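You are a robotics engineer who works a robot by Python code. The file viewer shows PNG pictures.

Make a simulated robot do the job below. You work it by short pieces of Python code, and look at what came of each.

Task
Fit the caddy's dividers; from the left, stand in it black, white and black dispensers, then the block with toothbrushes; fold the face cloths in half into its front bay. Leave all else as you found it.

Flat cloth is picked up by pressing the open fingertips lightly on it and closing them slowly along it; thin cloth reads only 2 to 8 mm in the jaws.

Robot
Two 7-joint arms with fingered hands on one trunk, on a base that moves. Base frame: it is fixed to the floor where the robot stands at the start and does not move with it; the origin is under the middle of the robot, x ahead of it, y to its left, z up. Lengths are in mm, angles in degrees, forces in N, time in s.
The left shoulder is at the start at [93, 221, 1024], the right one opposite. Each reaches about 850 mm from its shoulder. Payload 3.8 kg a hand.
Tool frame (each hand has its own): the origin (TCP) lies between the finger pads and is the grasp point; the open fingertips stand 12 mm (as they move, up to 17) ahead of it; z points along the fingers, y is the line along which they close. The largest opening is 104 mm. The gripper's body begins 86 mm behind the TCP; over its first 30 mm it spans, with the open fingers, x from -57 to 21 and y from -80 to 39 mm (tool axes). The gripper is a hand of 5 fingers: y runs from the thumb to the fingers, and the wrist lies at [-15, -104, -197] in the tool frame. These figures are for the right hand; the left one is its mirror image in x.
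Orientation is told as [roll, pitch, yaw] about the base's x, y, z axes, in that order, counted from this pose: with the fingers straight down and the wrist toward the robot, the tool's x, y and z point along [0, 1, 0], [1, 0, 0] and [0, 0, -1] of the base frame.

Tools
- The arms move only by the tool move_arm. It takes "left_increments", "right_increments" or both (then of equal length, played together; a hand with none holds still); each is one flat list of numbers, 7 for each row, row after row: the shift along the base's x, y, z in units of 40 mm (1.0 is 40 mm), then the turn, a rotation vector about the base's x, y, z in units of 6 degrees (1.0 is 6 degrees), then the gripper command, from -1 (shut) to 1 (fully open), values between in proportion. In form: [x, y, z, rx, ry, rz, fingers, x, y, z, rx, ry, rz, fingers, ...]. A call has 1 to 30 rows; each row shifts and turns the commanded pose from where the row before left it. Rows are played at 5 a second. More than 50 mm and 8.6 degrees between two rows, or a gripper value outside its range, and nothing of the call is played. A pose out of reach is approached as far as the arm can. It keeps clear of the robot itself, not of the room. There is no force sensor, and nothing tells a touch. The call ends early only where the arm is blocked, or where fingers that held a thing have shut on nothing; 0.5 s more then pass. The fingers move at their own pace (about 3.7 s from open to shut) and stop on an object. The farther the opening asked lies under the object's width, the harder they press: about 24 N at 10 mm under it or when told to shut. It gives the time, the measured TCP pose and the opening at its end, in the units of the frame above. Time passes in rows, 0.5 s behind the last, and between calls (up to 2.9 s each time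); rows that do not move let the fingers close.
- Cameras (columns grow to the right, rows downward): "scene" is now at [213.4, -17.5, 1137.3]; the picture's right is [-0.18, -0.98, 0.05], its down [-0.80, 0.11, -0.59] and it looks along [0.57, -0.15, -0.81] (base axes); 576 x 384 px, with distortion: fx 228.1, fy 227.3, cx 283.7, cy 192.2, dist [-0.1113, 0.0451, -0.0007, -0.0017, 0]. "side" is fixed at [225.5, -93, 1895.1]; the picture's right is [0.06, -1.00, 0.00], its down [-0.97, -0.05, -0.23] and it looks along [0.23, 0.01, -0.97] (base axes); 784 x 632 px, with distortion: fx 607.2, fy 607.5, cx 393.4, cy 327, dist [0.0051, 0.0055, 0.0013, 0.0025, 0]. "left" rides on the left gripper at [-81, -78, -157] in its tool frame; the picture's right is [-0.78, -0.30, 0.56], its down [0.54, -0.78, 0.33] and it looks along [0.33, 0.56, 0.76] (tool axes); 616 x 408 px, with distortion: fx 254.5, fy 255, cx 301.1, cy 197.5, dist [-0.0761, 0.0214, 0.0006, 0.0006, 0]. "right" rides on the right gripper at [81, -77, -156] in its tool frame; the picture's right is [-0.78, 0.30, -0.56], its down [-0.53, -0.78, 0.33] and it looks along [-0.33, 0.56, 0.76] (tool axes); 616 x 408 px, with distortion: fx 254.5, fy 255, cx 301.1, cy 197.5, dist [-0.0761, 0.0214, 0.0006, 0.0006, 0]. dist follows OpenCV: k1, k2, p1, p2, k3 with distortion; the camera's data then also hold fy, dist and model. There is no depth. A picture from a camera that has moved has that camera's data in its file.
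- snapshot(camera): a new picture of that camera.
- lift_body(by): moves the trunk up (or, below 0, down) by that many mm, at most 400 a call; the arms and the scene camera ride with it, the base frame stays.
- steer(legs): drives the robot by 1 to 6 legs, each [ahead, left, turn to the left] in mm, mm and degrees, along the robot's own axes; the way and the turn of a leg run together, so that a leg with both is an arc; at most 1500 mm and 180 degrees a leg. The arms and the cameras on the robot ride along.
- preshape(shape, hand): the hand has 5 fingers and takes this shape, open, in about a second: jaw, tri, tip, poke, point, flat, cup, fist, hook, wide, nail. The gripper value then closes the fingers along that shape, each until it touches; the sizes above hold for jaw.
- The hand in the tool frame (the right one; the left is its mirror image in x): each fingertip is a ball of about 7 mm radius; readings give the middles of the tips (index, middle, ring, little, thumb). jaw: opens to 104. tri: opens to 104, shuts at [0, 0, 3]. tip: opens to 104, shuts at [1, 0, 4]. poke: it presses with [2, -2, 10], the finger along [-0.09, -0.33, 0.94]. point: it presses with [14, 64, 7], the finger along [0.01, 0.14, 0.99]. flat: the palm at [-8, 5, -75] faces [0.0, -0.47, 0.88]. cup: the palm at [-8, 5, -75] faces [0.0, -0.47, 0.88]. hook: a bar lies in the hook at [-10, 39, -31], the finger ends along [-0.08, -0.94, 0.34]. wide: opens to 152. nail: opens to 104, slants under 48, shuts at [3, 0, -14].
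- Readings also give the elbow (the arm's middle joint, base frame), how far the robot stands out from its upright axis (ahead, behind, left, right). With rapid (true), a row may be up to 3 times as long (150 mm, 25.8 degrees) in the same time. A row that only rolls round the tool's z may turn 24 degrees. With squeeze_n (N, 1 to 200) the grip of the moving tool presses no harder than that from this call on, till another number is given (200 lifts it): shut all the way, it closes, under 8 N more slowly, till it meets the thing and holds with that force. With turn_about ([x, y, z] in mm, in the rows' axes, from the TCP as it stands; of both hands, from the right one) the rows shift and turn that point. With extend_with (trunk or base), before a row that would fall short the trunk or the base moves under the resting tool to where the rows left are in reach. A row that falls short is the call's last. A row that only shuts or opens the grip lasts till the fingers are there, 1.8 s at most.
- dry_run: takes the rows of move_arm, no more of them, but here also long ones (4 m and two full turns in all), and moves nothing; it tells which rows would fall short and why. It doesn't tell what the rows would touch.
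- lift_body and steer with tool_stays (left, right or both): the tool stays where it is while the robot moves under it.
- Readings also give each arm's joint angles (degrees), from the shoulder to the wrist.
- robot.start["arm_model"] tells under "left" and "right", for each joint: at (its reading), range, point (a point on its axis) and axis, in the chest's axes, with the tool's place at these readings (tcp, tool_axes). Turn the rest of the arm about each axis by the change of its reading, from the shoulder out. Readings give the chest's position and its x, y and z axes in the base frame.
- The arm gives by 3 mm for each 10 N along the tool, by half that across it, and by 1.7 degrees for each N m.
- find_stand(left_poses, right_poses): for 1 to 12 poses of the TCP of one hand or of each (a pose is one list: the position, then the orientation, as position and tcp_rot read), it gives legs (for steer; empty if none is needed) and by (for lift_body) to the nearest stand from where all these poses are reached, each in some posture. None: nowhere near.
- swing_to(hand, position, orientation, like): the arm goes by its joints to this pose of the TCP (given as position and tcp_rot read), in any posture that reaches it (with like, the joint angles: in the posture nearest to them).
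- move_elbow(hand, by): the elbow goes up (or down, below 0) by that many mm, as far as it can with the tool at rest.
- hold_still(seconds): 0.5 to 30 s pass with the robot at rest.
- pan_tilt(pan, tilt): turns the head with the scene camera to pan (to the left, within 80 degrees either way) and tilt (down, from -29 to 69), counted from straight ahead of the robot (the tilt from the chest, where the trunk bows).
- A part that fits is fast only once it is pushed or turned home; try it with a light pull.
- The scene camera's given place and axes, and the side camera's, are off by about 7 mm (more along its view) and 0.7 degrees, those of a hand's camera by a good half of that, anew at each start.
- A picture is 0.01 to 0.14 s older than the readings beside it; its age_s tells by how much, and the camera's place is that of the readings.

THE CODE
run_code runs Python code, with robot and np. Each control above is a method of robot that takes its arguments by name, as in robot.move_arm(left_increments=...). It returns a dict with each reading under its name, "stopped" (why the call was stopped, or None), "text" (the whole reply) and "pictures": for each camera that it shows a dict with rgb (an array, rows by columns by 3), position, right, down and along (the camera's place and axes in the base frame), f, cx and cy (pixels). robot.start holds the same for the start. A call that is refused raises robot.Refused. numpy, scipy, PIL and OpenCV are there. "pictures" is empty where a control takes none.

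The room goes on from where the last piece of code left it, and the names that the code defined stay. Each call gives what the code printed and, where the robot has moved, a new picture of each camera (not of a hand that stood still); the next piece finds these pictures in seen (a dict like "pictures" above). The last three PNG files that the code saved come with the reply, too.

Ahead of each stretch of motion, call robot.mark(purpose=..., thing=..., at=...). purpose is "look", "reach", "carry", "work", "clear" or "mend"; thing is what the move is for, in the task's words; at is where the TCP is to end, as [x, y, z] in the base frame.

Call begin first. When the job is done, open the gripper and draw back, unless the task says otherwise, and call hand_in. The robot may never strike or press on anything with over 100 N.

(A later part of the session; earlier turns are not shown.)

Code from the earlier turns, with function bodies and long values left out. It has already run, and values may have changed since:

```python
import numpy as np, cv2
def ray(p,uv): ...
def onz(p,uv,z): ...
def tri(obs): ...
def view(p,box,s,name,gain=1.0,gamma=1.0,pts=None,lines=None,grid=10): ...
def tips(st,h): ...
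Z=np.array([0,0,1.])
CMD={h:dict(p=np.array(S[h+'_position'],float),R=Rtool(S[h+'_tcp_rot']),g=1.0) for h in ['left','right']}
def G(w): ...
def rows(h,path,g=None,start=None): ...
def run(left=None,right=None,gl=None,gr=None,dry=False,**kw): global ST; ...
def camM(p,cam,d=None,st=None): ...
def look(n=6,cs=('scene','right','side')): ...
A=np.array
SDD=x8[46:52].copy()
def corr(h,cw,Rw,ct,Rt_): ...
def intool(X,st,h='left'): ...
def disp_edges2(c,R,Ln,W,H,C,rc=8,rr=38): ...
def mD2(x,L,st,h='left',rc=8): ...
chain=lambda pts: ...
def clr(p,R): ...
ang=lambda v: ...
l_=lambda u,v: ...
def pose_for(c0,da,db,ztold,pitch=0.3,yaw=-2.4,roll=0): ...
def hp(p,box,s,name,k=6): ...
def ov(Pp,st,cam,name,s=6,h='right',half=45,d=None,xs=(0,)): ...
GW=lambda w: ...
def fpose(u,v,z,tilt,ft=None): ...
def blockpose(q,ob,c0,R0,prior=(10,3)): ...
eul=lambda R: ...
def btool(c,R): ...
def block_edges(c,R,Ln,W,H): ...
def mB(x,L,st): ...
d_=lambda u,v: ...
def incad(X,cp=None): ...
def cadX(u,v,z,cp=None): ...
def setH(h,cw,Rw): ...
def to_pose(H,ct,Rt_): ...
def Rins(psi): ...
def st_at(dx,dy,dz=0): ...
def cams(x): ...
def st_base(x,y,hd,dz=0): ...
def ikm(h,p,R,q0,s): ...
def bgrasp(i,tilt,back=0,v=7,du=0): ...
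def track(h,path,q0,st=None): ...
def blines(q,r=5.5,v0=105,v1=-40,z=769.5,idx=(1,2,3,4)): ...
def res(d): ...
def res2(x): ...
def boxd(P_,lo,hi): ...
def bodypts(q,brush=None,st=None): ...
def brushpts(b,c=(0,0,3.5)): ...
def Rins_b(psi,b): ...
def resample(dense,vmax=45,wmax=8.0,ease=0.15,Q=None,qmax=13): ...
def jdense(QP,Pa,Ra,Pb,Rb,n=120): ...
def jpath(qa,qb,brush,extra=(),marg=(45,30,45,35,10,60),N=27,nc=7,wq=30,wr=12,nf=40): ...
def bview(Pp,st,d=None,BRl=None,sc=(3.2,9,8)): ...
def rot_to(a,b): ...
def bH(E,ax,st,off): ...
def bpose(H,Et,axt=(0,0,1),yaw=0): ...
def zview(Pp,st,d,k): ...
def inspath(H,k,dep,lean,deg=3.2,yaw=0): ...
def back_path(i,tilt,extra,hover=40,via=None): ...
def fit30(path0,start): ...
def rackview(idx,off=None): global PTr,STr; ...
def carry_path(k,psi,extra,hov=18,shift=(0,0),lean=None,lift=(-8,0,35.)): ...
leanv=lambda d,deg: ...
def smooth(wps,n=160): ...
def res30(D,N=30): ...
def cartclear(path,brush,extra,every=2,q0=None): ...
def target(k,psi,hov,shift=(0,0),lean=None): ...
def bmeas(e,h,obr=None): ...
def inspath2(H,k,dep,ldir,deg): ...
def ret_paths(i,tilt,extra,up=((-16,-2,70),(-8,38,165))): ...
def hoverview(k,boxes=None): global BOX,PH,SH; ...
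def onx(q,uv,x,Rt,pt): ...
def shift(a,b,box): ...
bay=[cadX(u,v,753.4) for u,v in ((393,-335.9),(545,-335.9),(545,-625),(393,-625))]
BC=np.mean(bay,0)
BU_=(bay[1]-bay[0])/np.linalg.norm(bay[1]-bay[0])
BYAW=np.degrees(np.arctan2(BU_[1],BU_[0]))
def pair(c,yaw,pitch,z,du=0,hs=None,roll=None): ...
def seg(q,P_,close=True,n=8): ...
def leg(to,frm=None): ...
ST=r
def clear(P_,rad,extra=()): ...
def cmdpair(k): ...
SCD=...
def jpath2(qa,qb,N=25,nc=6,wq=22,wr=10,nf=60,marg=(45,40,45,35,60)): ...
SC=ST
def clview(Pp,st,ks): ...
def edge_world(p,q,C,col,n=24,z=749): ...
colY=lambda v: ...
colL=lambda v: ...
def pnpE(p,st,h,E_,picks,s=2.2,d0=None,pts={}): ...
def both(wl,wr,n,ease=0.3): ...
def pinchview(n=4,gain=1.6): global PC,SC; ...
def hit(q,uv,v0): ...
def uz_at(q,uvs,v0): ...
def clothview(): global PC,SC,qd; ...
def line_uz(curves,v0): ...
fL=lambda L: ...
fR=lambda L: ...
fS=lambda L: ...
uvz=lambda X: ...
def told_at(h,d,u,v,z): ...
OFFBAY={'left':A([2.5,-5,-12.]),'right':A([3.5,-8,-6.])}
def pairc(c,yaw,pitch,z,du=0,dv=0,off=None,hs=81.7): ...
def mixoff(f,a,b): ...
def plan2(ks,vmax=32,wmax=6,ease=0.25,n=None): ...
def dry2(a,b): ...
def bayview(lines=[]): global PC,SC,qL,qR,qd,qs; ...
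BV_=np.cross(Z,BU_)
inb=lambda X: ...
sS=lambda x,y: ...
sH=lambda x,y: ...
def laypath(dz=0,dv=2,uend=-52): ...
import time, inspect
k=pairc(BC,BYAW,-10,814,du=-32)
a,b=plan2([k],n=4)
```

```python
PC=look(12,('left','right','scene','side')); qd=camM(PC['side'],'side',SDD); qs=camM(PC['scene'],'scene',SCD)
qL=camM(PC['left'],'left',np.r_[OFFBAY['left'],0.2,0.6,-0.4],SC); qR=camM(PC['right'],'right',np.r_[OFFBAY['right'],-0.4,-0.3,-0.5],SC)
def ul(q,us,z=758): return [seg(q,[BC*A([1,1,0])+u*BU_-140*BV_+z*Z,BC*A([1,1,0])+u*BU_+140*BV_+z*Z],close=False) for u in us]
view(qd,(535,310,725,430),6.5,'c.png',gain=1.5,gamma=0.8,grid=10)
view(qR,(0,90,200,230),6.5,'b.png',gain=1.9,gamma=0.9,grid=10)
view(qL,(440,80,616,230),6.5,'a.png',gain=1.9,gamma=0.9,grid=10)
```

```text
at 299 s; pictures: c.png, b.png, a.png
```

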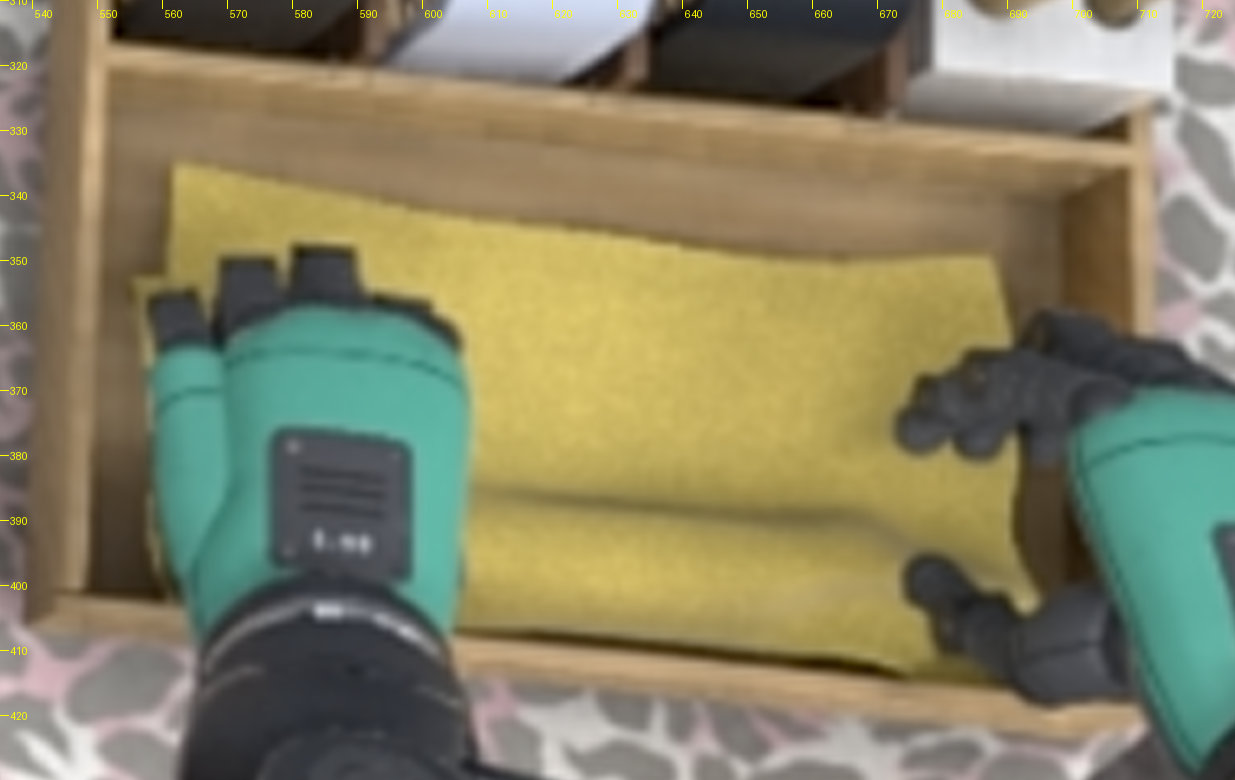

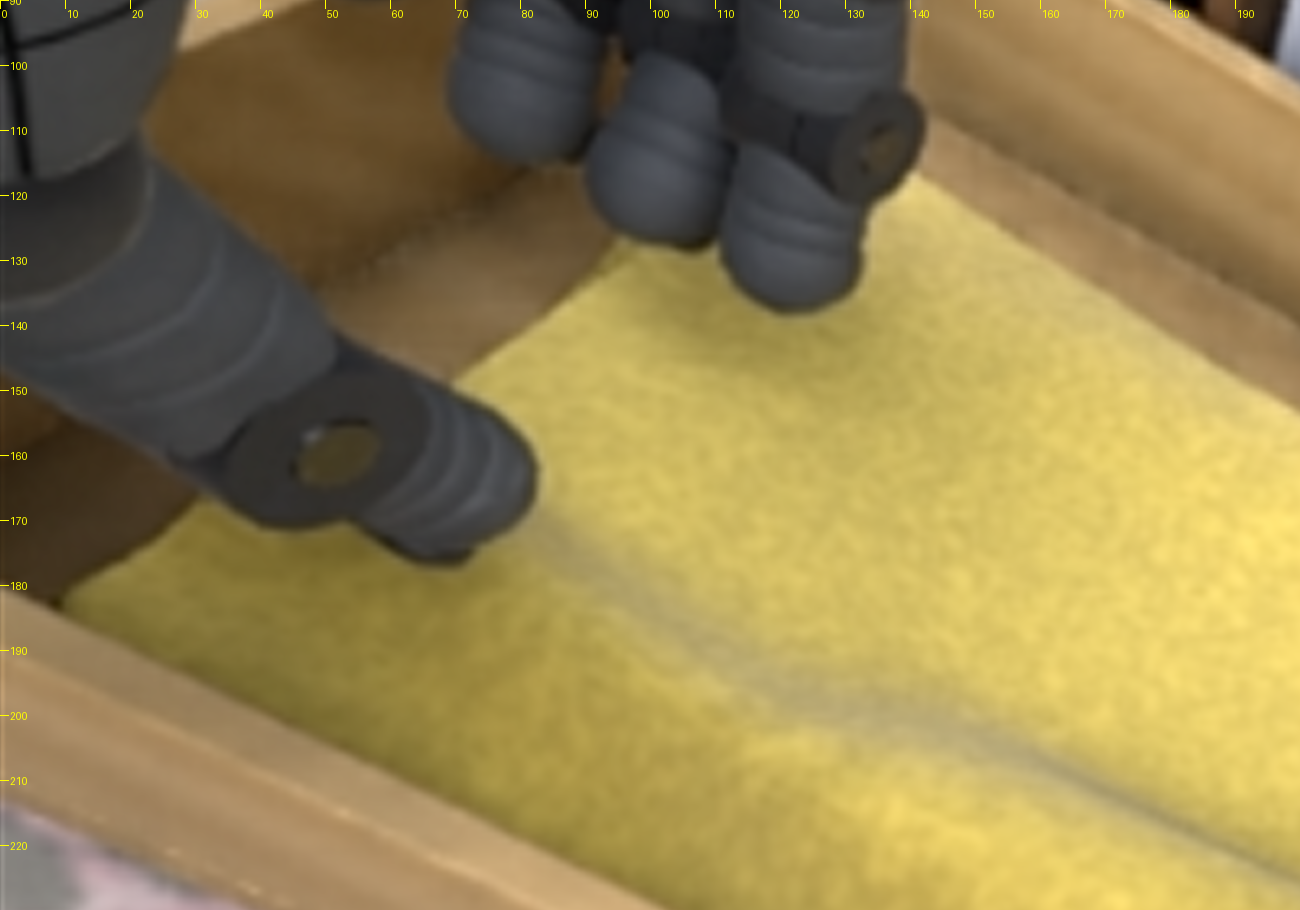

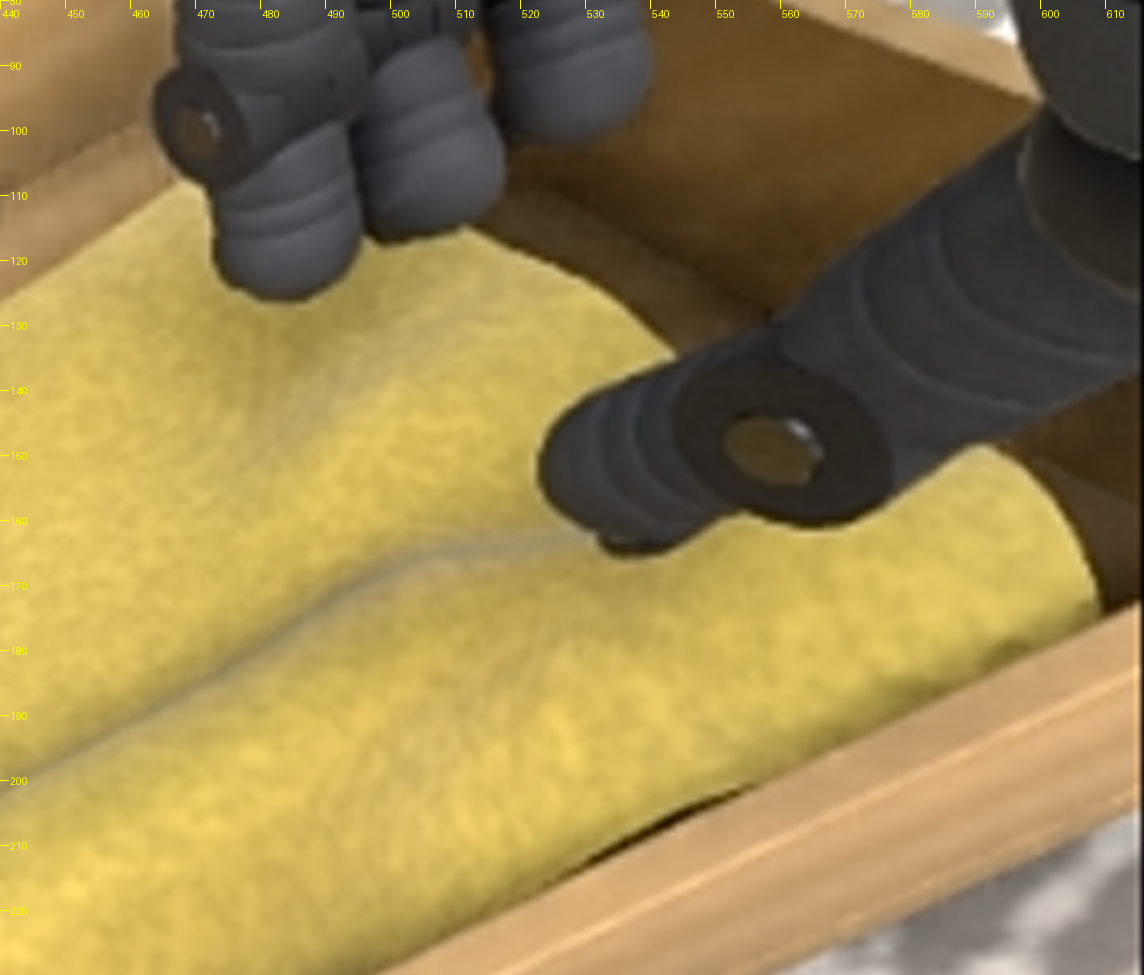

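```python
for nm,uv,z in (('top L',(561.7,335.2),759),('bot L',(555.5,352.6),756),('top mid',(625,345.8),759),('top R',(687.7,349.3),759),('ruck',(635,387.5),768),('fold mid',(640,408.3),762),('ruck r',(668,390.5),768),('R edge',(692,385),760),('R edge2',(694.5,403),762)):
    print(nm,inb(onz(qd,uv,z)))
X,e=tri([(qL,A((670,583))/2.1),(qR,A((111,336))/2.1)]); print('L thumb disc',inb(X),e)
X,e=tri([(qR,A((603,565))/2.1),(qL,A((1172,312))/2.1)]); print('R thumb disc',inb(X),e)
for h in ('left','right'): print(h,[inb(t+OFFBAY[h]) for t in tips(ST,h)]); print(np.round(ST[h+'_fingertips'],1).tolist())
# thumb outline of the other hand, cast on its own plane v = const
def onv(q,uv,v):
    d=ray(q,uv); return q['position']+d*(v-(q['position']-BC)@BV_)/(d@BV_)
for uv in ((150,370),(105,358),(75,348),(0,310)): print('L thumb low outline',inb(onv(qR,A(uv)/2.1,80)))
for uv in ((1135,347),(1185,335),(1240,308),(1290,285)): print('R thumb low outline',inb(onv(qL,A(uv)/2.1,-80)))
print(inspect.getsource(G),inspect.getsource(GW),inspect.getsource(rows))
```

```text
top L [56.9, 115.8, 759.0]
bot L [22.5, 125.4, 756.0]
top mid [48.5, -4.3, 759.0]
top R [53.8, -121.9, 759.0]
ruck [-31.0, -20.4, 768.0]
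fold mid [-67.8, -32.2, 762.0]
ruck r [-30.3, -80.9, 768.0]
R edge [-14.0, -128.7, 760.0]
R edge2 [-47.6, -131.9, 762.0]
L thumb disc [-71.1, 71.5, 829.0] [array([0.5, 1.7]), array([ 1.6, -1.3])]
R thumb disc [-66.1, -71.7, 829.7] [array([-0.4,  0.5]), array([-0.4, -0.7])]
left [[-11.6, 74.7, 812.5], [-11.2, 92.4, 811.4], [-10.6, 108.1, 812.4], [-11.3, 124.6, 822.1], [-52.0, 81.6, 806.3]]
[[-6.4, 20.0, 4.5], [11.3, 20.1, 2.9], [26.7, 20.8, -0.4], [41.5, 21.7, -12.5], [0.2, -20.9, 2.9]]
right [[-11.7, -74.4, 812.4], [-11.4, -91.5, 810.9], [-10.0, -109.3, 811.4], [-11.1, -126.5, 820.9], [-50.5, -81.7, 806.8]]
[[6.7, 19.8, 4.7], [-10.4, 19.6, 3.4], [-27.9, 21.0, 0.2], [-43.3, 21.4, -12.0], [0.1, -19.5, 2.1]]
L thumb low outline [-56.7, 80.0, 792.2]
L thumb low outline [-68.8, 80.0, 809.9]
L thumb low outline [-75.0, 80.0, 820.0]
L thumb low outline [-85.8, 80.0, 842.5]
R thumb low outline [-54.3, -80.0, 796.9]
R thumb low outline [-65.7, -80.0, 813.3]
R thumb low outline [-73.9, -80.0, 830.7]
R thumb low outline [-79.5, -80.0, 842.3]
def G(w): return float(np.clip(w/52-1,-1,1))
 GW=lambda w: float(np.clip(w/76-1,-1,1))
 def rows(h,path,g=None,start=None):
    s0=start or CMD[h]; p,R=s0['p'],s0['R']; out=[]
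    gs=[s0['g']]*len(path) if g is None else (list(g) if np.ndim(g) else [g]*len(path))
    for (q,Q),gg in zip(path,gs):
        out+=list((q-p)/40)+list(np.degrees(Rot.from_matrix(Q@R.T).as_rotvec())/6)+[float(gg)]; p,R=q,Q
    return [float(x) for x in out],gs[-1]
at 299 s; pictures: none, as the robot has not moved
```

```python
YW=BYAW-1
ks=[pairc(BC,YW,-4,803,du=2,dv=0),pairc(BC,YW,0,784,du=17,dv=-2),pairc(BC,YW,0,766.5,du=17,dv=-2)]
robot.mark(purpose='mend',thing='yellow face cloth',at=[float(x) for x in ks[-1]['right'][0]])
a,b=plan2(ks,vmax=14,ease=0.35); print(len(a))
dry2(a,b)
run(left=a,right=b,gl=G(32),gr=GW(32))
for h in ('left','right'): print(h,[inb(t+OFFBAY[h]) for t in tips(ST,h)])
pinchview()
```

```text
10
t 301.9 stopped None base [-163.2, -391.6, -3.3] chest [-112.9, -392.5, 1038.0]
left [453.0, -429.6, 785.4] [-9.1, -0.3, -3.5] w 31.9 err [ 0.6 -0.5  6.9] q [103.6, 28.2, -94.2, 95.4, 52.5, -65.1, 79.8] elb [218.1, -79.0, 1009.0]
right [442.3, -588.6, 778.4] [9.5, -0.8, -2.9] w 31.6 err [0.6 0.6 5.9] q [91.9, 54.7, -81.6, 105.1, 54.6, -58.8, 60.1] elb [87.8, -848.1, 981.0]
left [[41.9, 71.3, 770.4], [42.4, 88.1, 768.3], [42.5, 104.9, 769.0], [44.9, 121.6, 779.6], [-5.6, 78.4, 770.1]]
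right [[39.2, -76.6, 769.5], [38.5, -94.0, 768.3], [38.1, -111.2, 767.7], [42.2, -127.5, 777.5], [-6.8, -82.5, 769.3]]
at 302 s; pictures: scene, right, left, side, a.png, b.png
```

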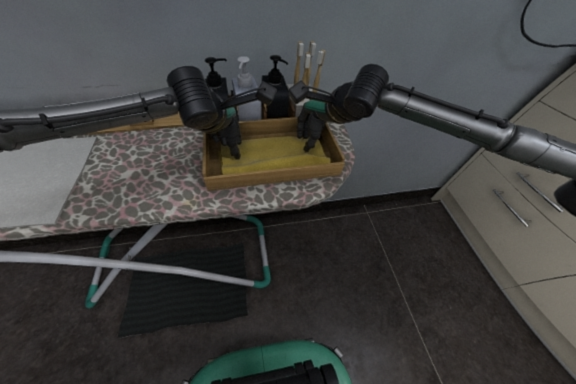

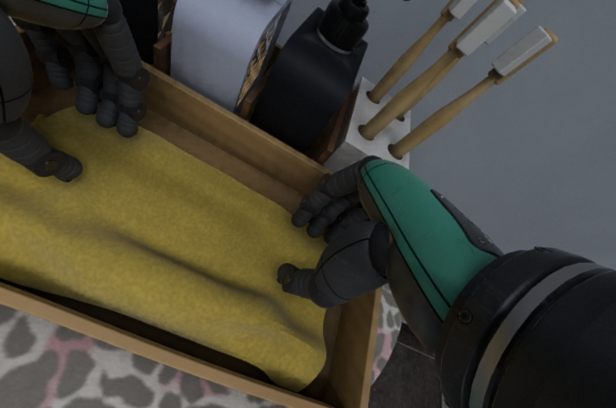

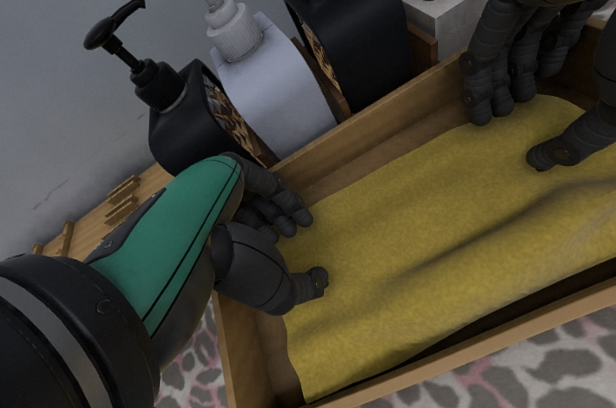

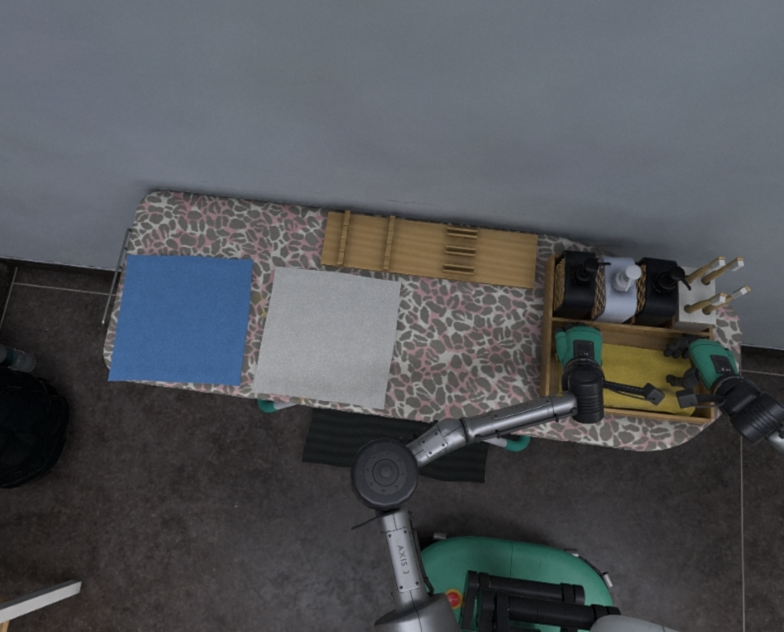

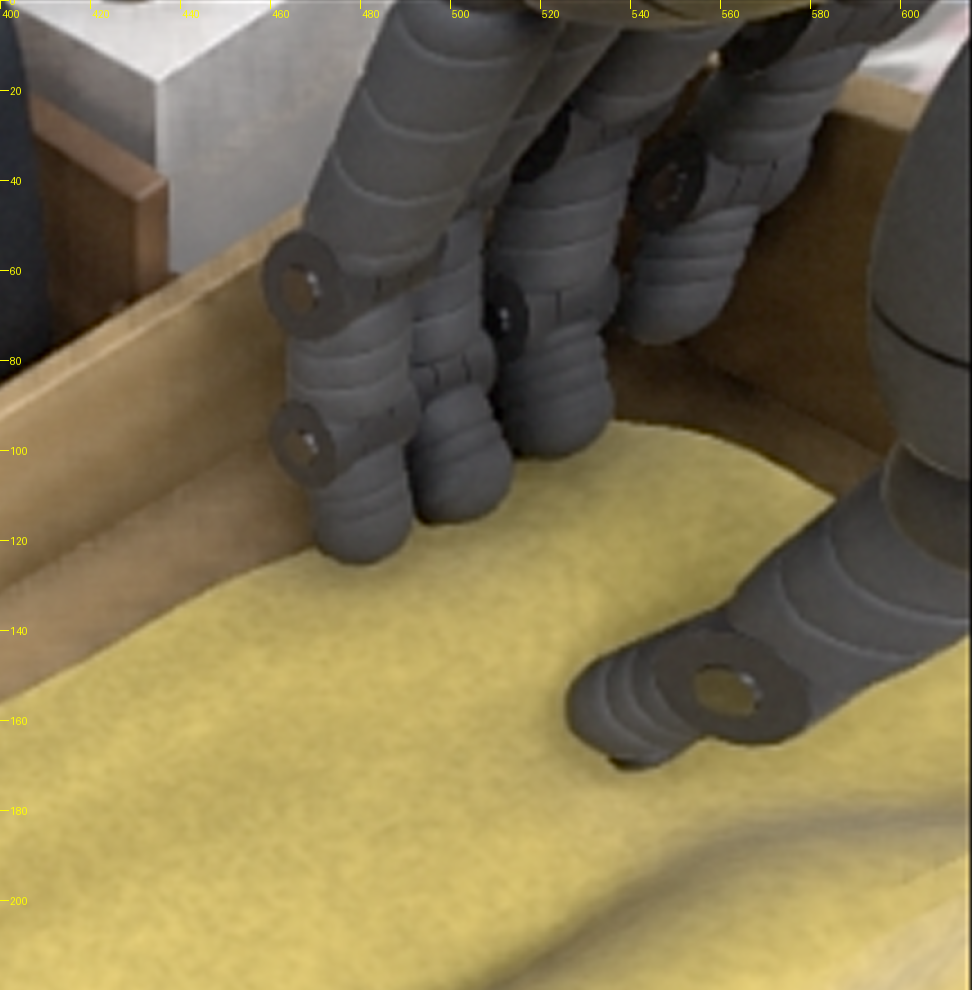

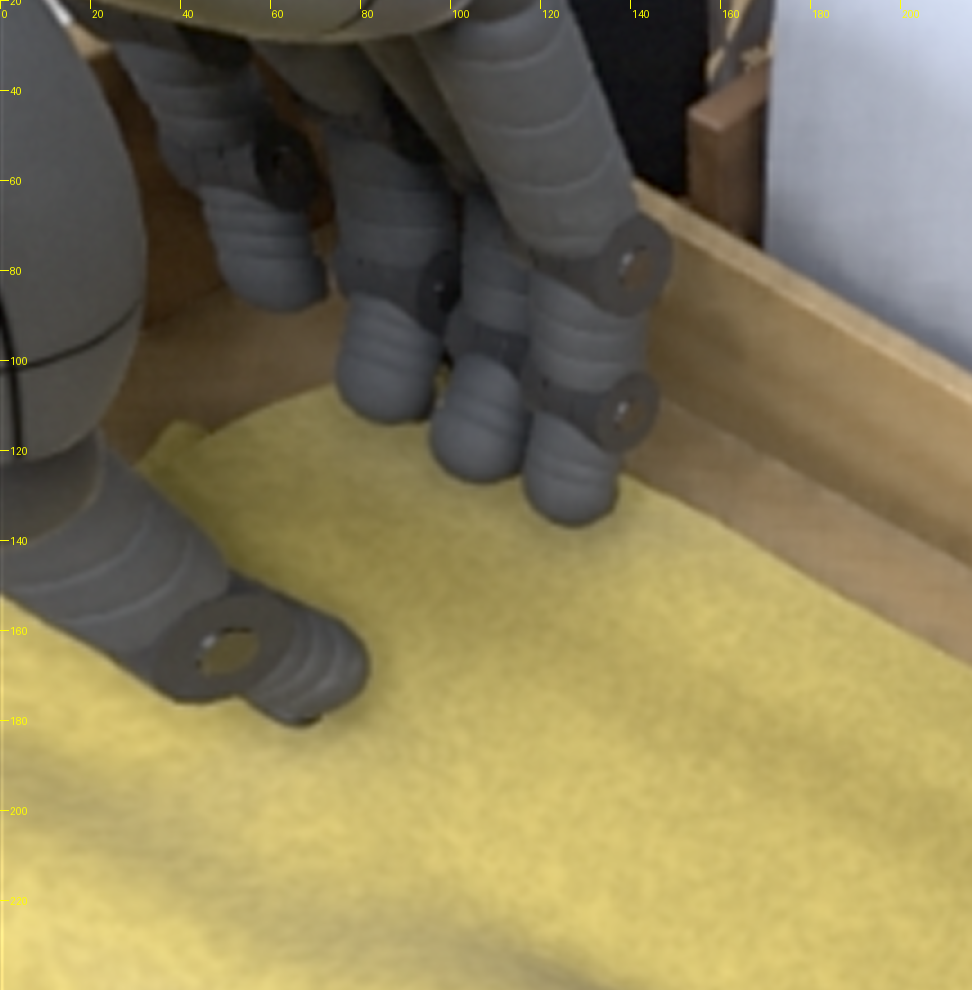

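```python
def stepclose(ws,w0,dz={'left':0,'right':0},move=+1,u=None):
    """close through openings ws; move=+1: fingers stand still, -1: thumb stands still"""
    u=BU_ if u is None else u; o={}
    for h in ('left','right'):
        o[h]=[(CMD[h]['p']+move*u*(w0-w)/2+dz[h]*Z,CMD[h]['R'].copy()) for w in ws]
    return run(left=o['left'],right=o['right'],gl=[G(w) for w in ws],gr=[GW(w) for w in ws])
robot.mark(purpose='mend',thing='yellow face cloth',at=[float(x) for x in CMD['right']['p']+BU_*9+4*Z])
stepclose([32,28,24,20,16,13,13],32,dz={'left':4.6,'right':3.6})
pinchview()
```

```text
t 303.8 stopped None base [-163.2, -391.6, -3.3] chest [-112.0, -392.6, 1037.6]
left [461.3, -430.1, 785.9] [-9.0, -0.6, -3.5] w 11.8 err [-0.6 -0.6  2.8] q [103.6, 27.6, -93.9, 93.7, 52.5, -64.6, 78.7] elb [218.8, -81.8, 1008.2]
right [451.0, -588.8, 778.7] [9.5, -0.9, -2.8] w 14.0 err [-0.2  0.8  2.6] q [92.0, 53.6, -81.3, 103.2, 54.9, -58.5, 59.1] elb [92.0, -844.9, 979.9]
at 304 s; pictures: scene, right, left, side, a.png, b.png
```

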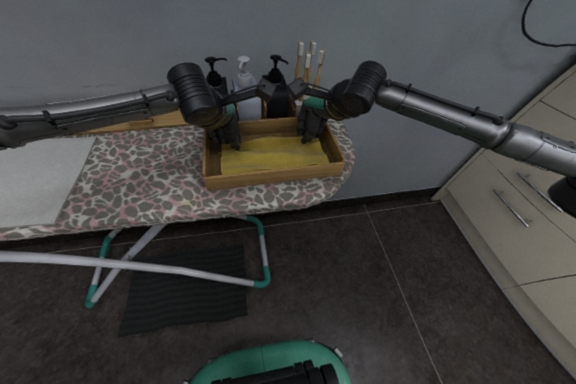

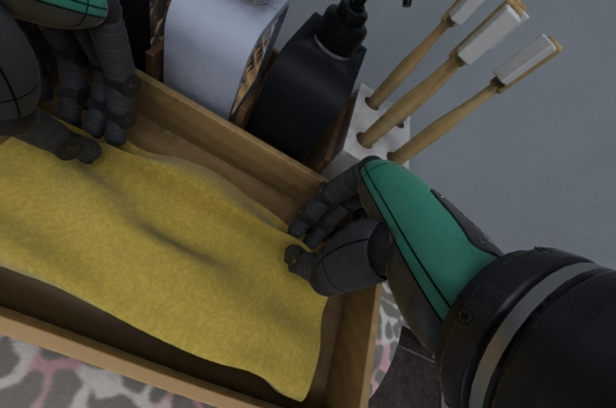

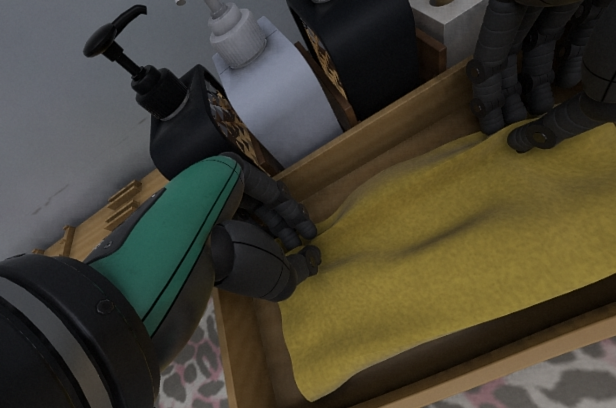

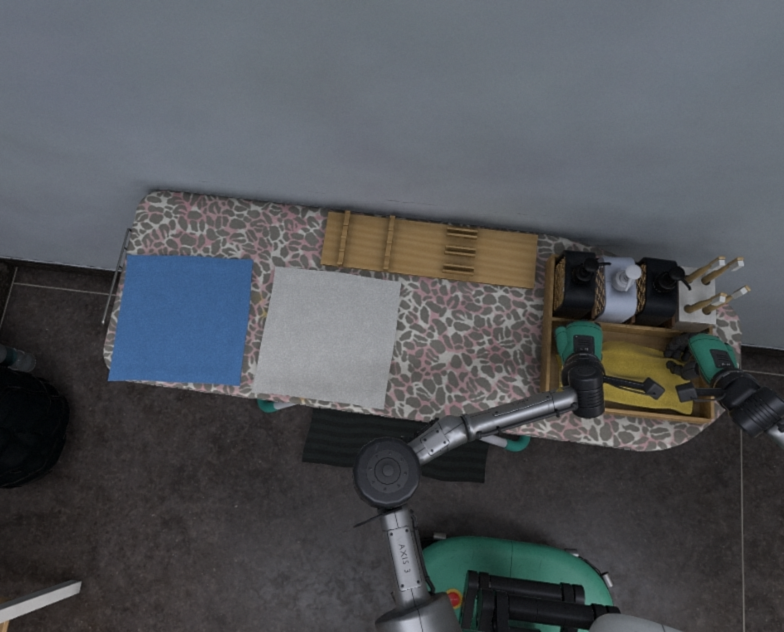

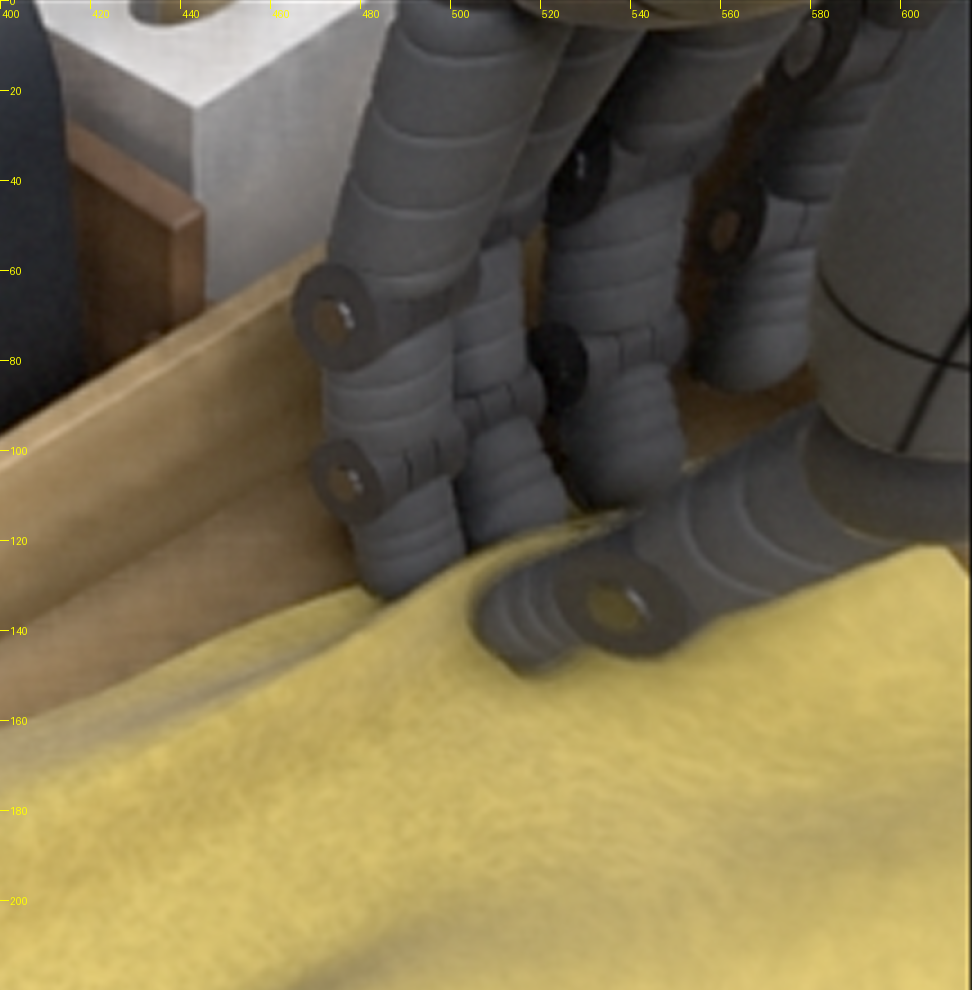

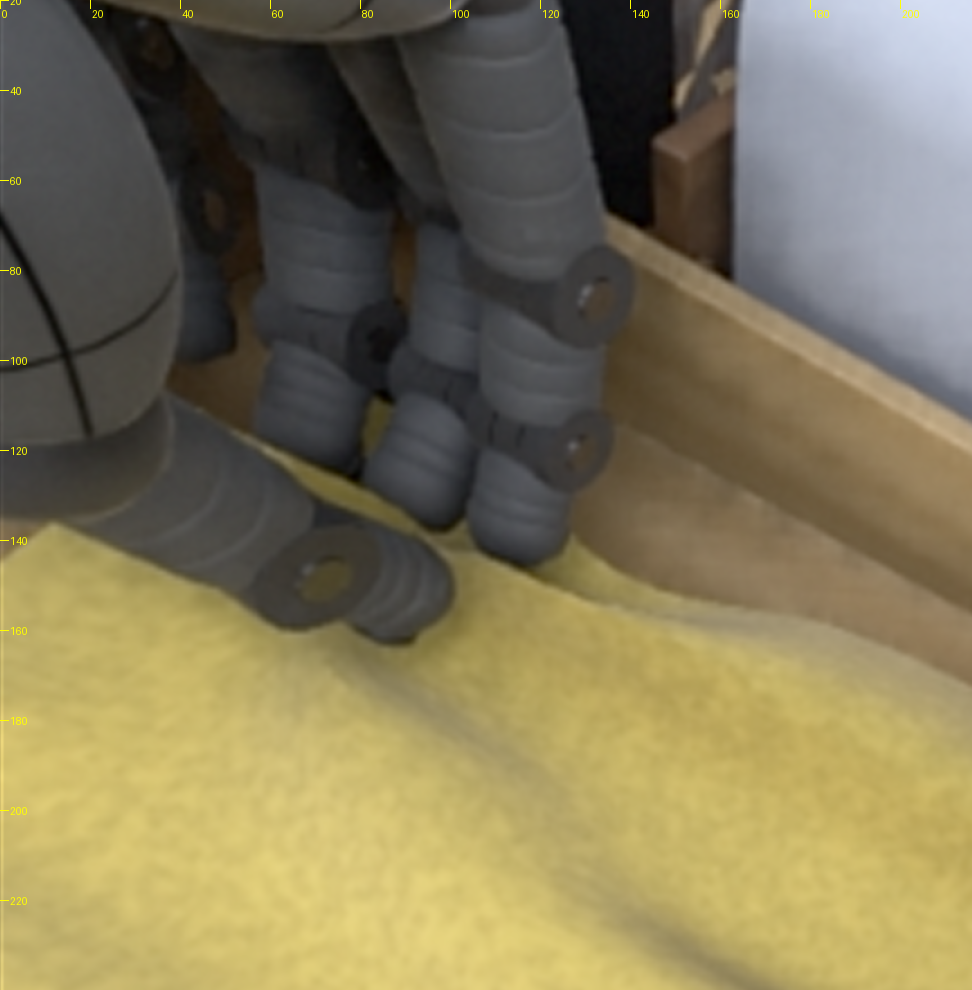

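```python
def bayview2(n=10):
    global PC,SC,qd,qs,qL,qR
    PC=look(n,('left','right','scene','side')); SC=ST; qd=camM(PC['side'],'side',SDD); qs=camM(PC['scene'],'scene',SCD)
    qL=camM(PC['left'],'left',np.r_[OFFBAY['left'],0.2,0.6,-0.4],SC); qR=camM(PC['right'],'right',np.r_[OFFBAY['right'],-0.4,-0.3,-0.5],SC)
    view(qd,(535,310,725,430),6.5,'c.png',gain=1.5,gamma=0.8,grid=10)
    view(qL,(230,60,616,408),3,'a.png',gain=1.9,gamma=0.9,grid=20); view(qR,(0,60,386,408),3,'b.png',gain=1.9,gamma=0.9,grid=20)
bayview2()
```

```text
at 304 s; pictures: c.png, a.png, b.png
```

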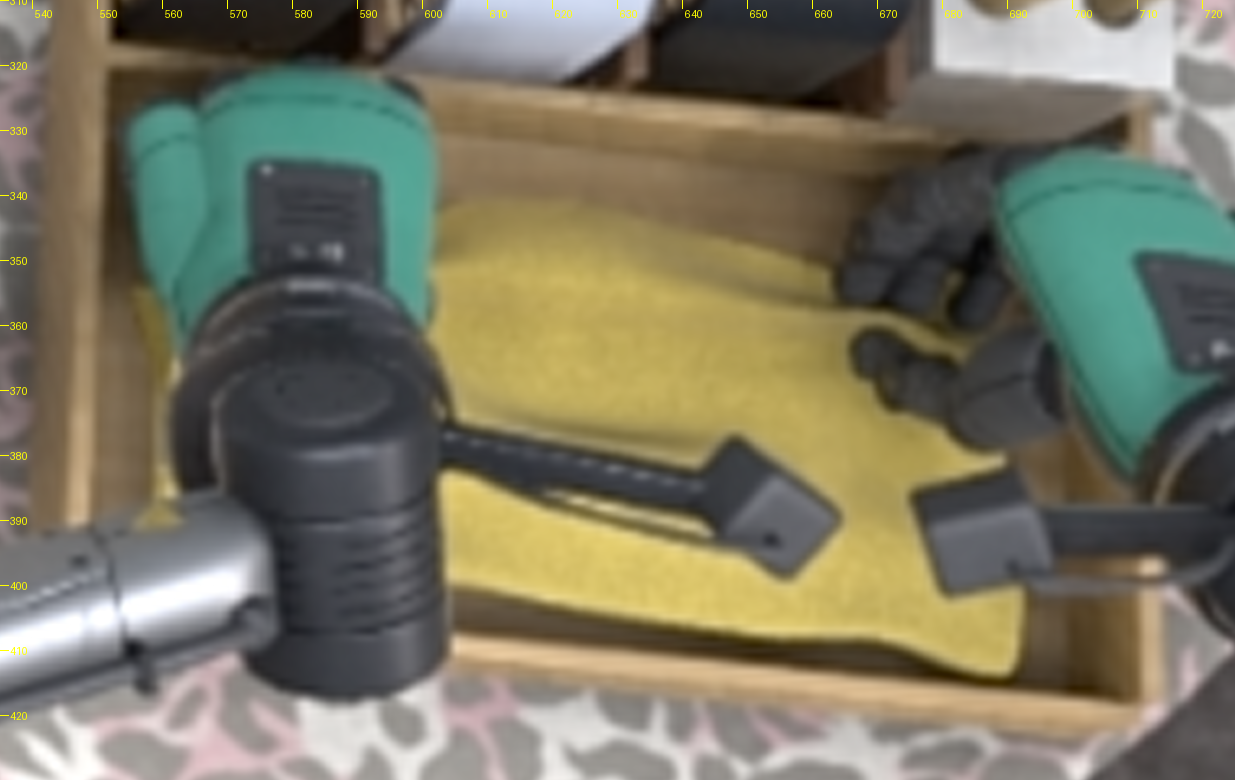

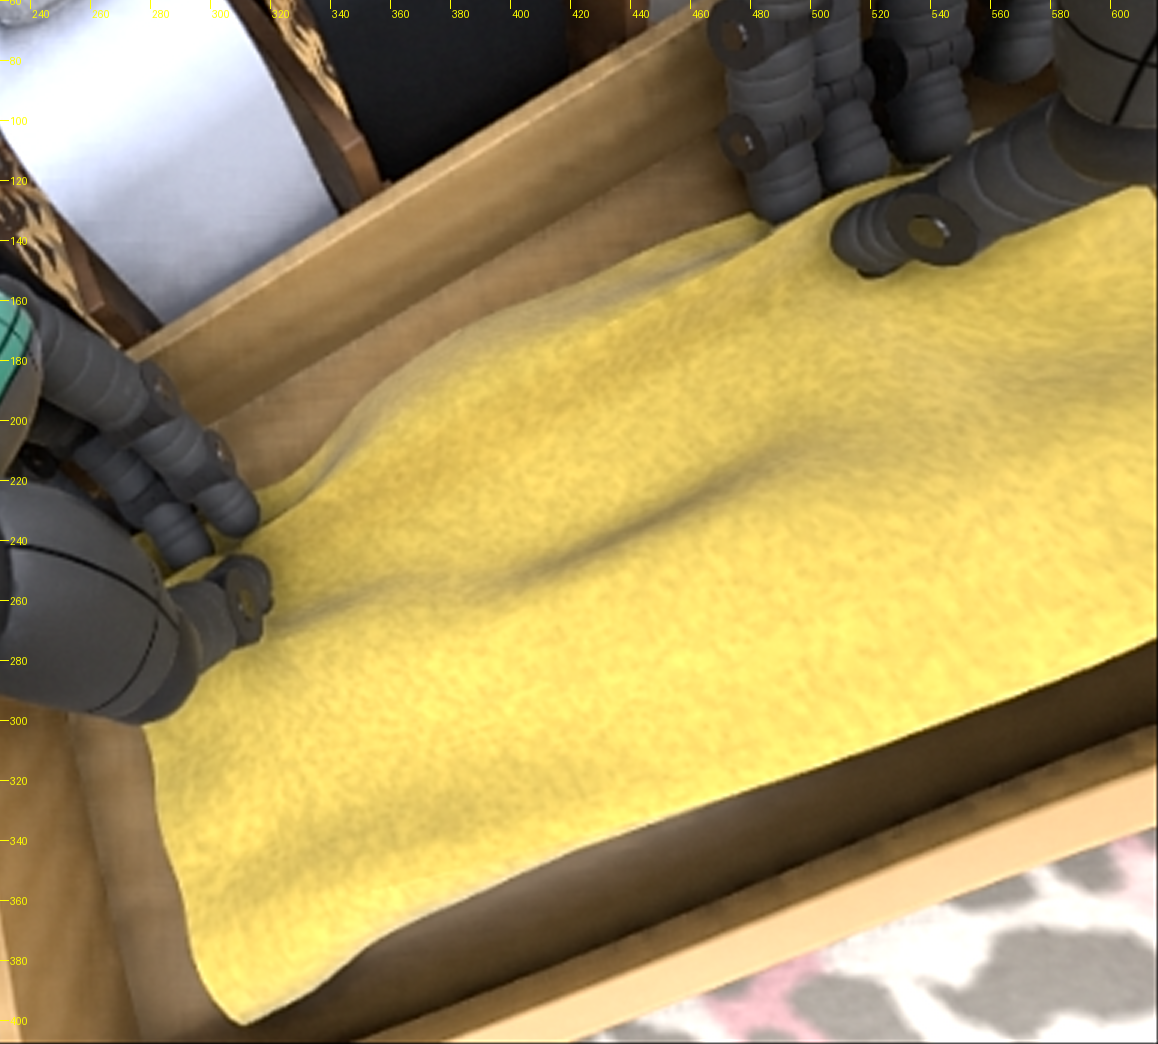

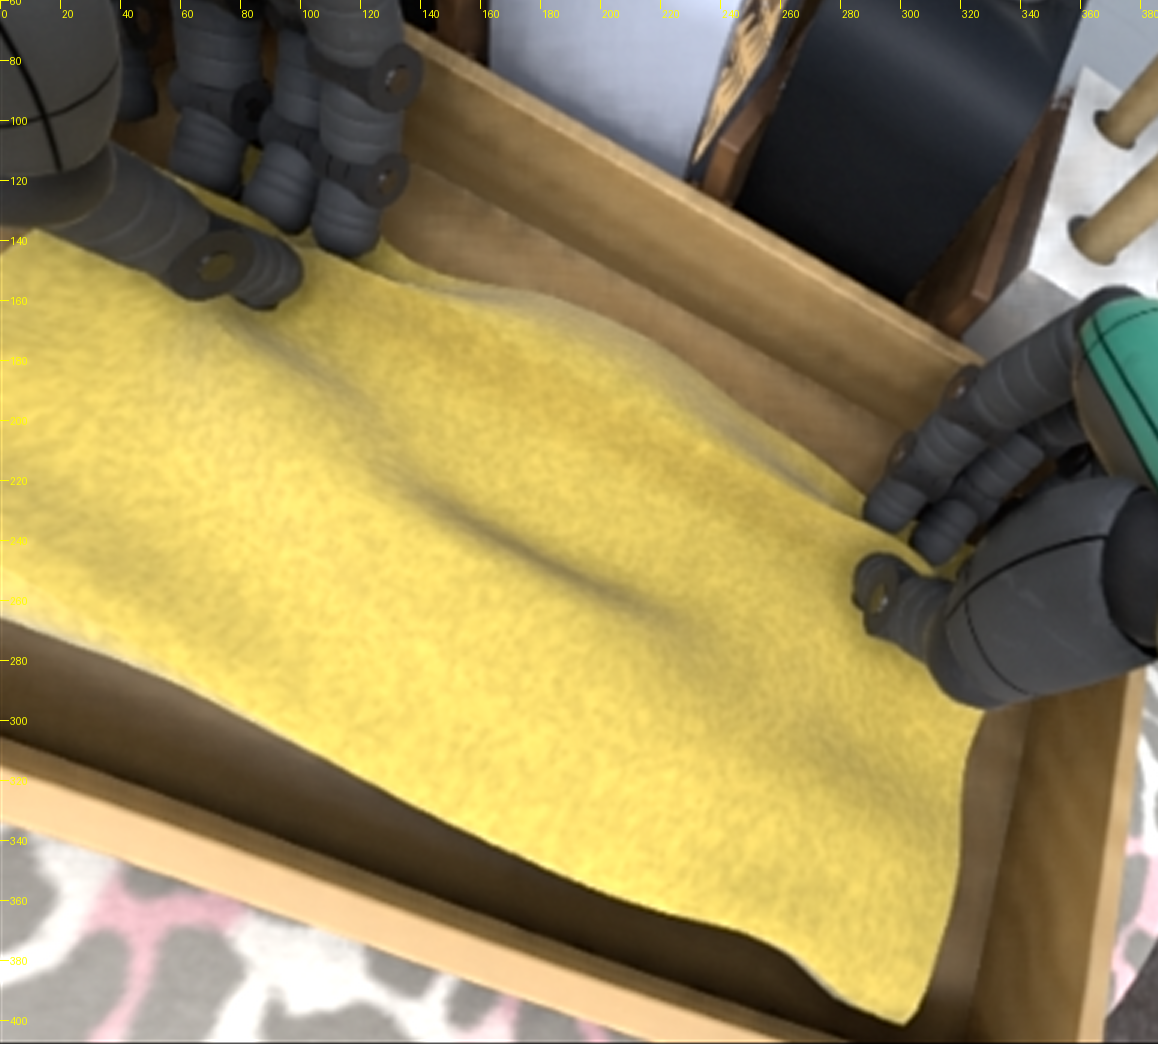

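```python
stepclose([8,3,0,0,0],13,dz={'left':0.5,'right':0.5})
print(ST['left_width'],ST['right_width'])
pinchview()
```

```text
t 305.9 stopped None base [-163.2, -391.6, -3.3] chest [-113.0, -392.6, 1037.7]
left [466.3, -431.1, 787.4] [-9.1, -0.7, -3.4] w 2.3 err [-2.1 -1.3  3.8] q [103.5, 27.0, -93.7, 92.2, 52.8, -64.2, 78.0] elb [220.0, -85.0, 1007.9]
right [455.6, -588.4, 779.6] [9.4, -1.0, -2.9] w 4.9 err [-2.1  1.5  3. ] q [92.1, 52.7, -81.1, 101.9, 55.1, -58.5, 58.6] elb [96.0, -842.0, 980.0]
2.3 4.9
at 307 s; pictures: scene, right, left, side, a.png, b.png
```

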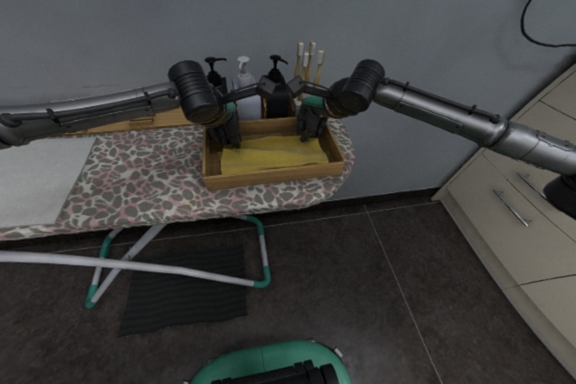

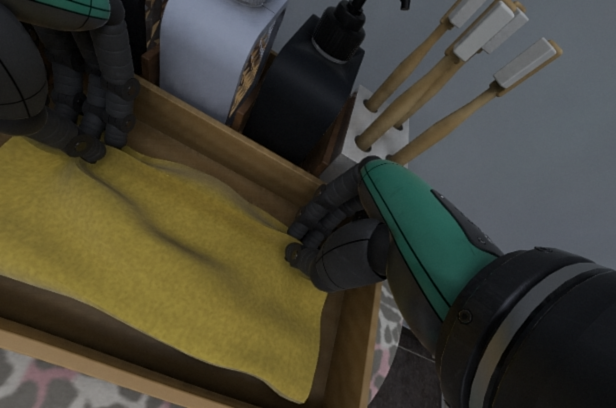

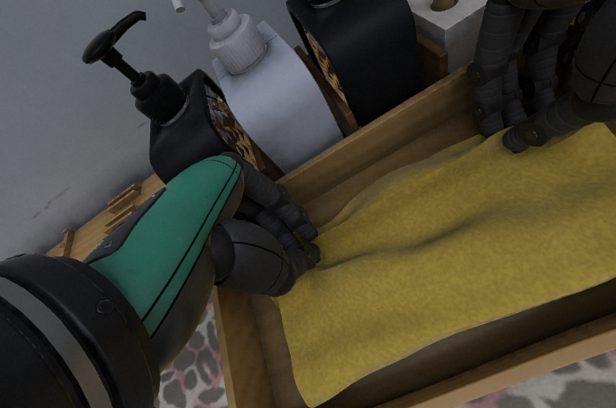

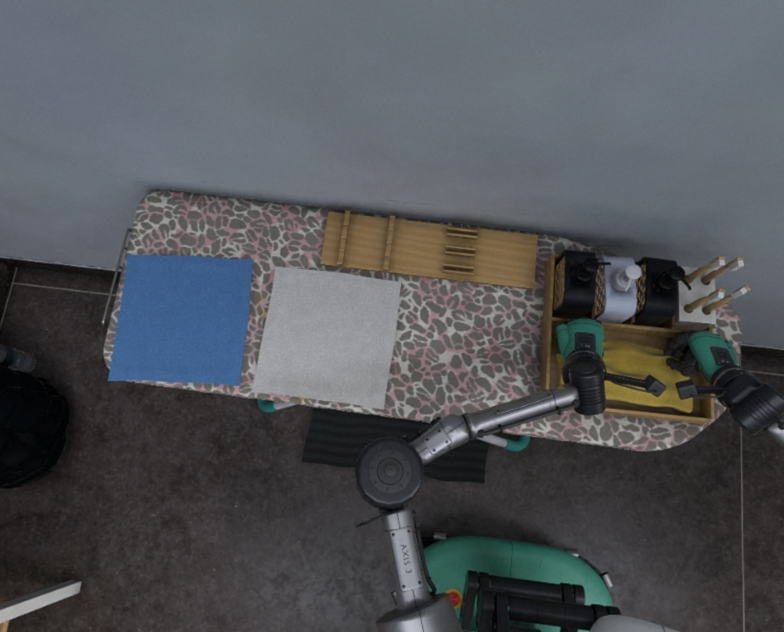

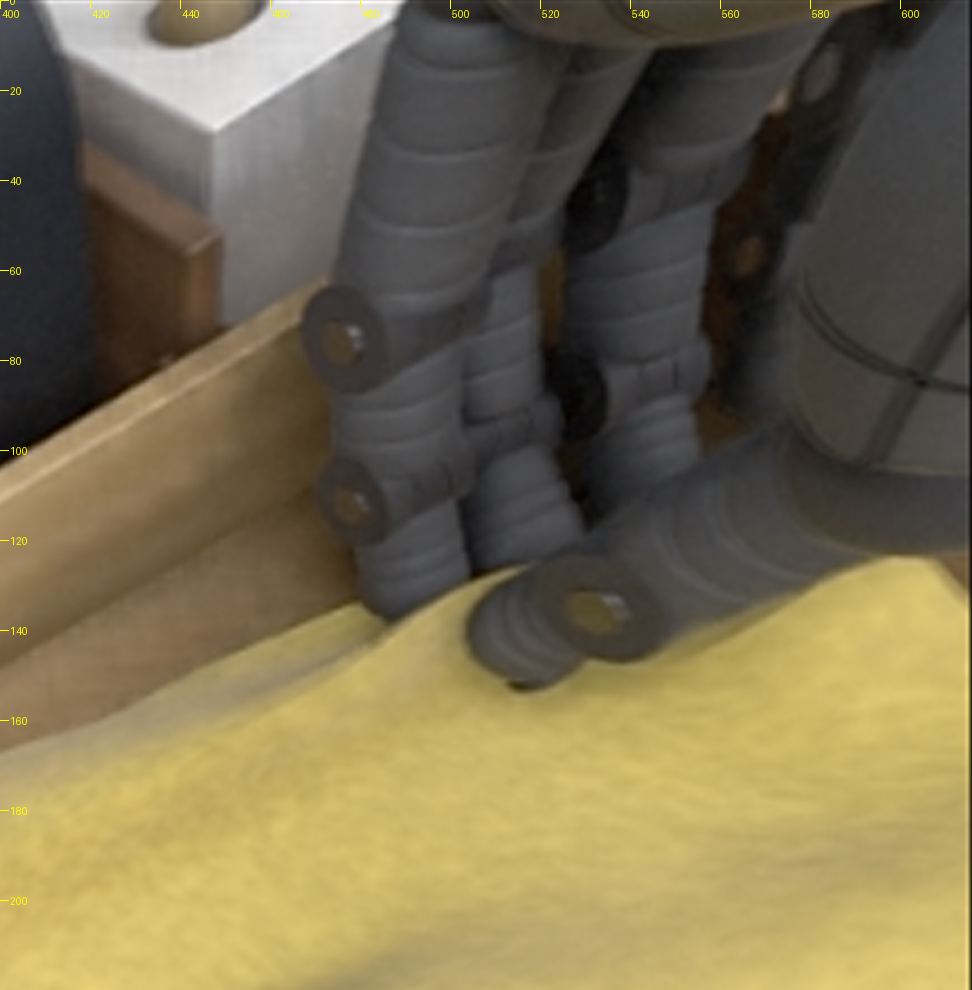

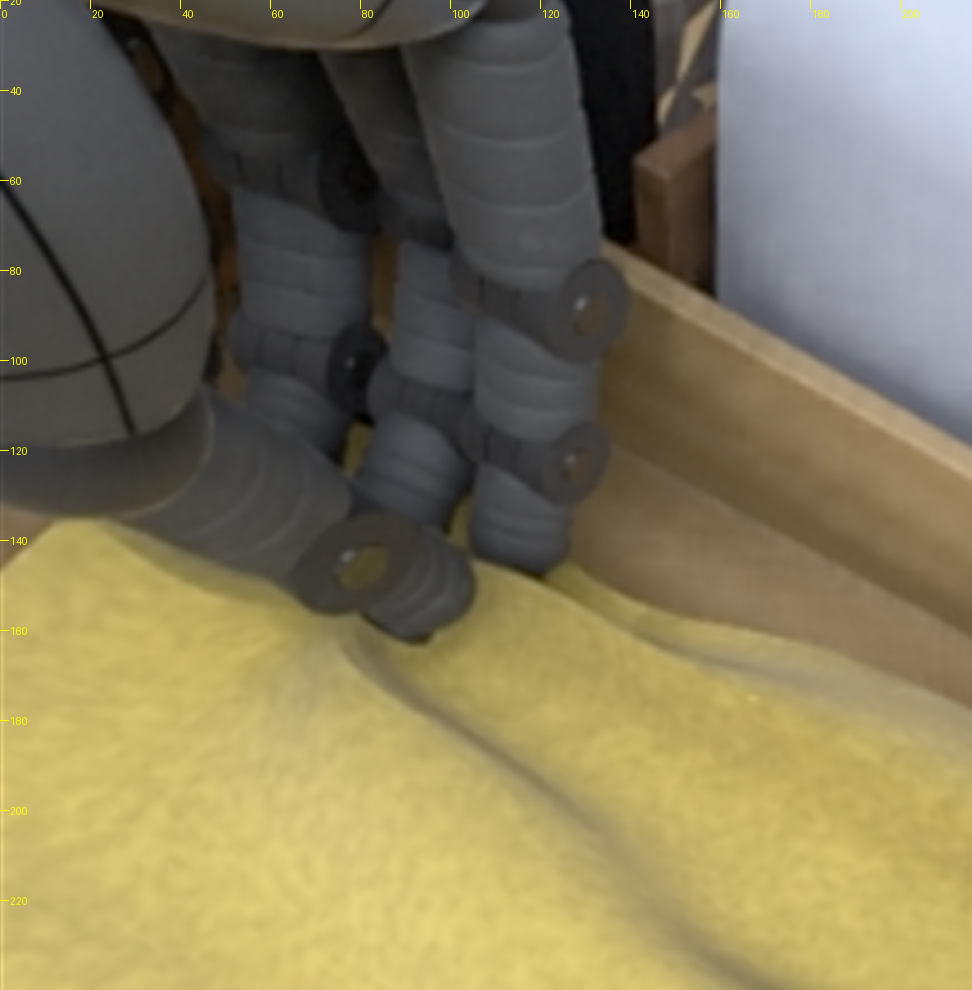

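```python
k=pairc(BC,YW,-5,803,du=32,dv=-1)
robot.mark(purpose='mend',thing='yellow face cloth',at=[float(x) for x in k['right'][0]])
a,b=plan2([k],n=5)
run(left=a,right=b)
pinchview()
```

```text
t 308.3 stopped None base [-163.2, -391.6, -3.3] chest [-110.3, -393.1, 1037.2]
left [467.7, -429.7, 814.0] [-9.0, -5.0, -3.4] w 0.7 err [ 0.2 -0.7 -1. ] q [106.2, 28.9, -93.8, 96.8, 49.8, -65.3, 80.9] elb [217.1, -75.9, 1020.8]
right [457.1, -588.8, 808.5] [9.3, -5.2, -2.7] w 4.2 err [ 0.3  0.3 -0.5] q [94.6, 55.1, -81.0, 106.2, 52.8, -58.6, 60.9] elb [88.1, -850.1, 989.8]
at 308 s; pictures: scene, right, left, side, a.png, b.png
```

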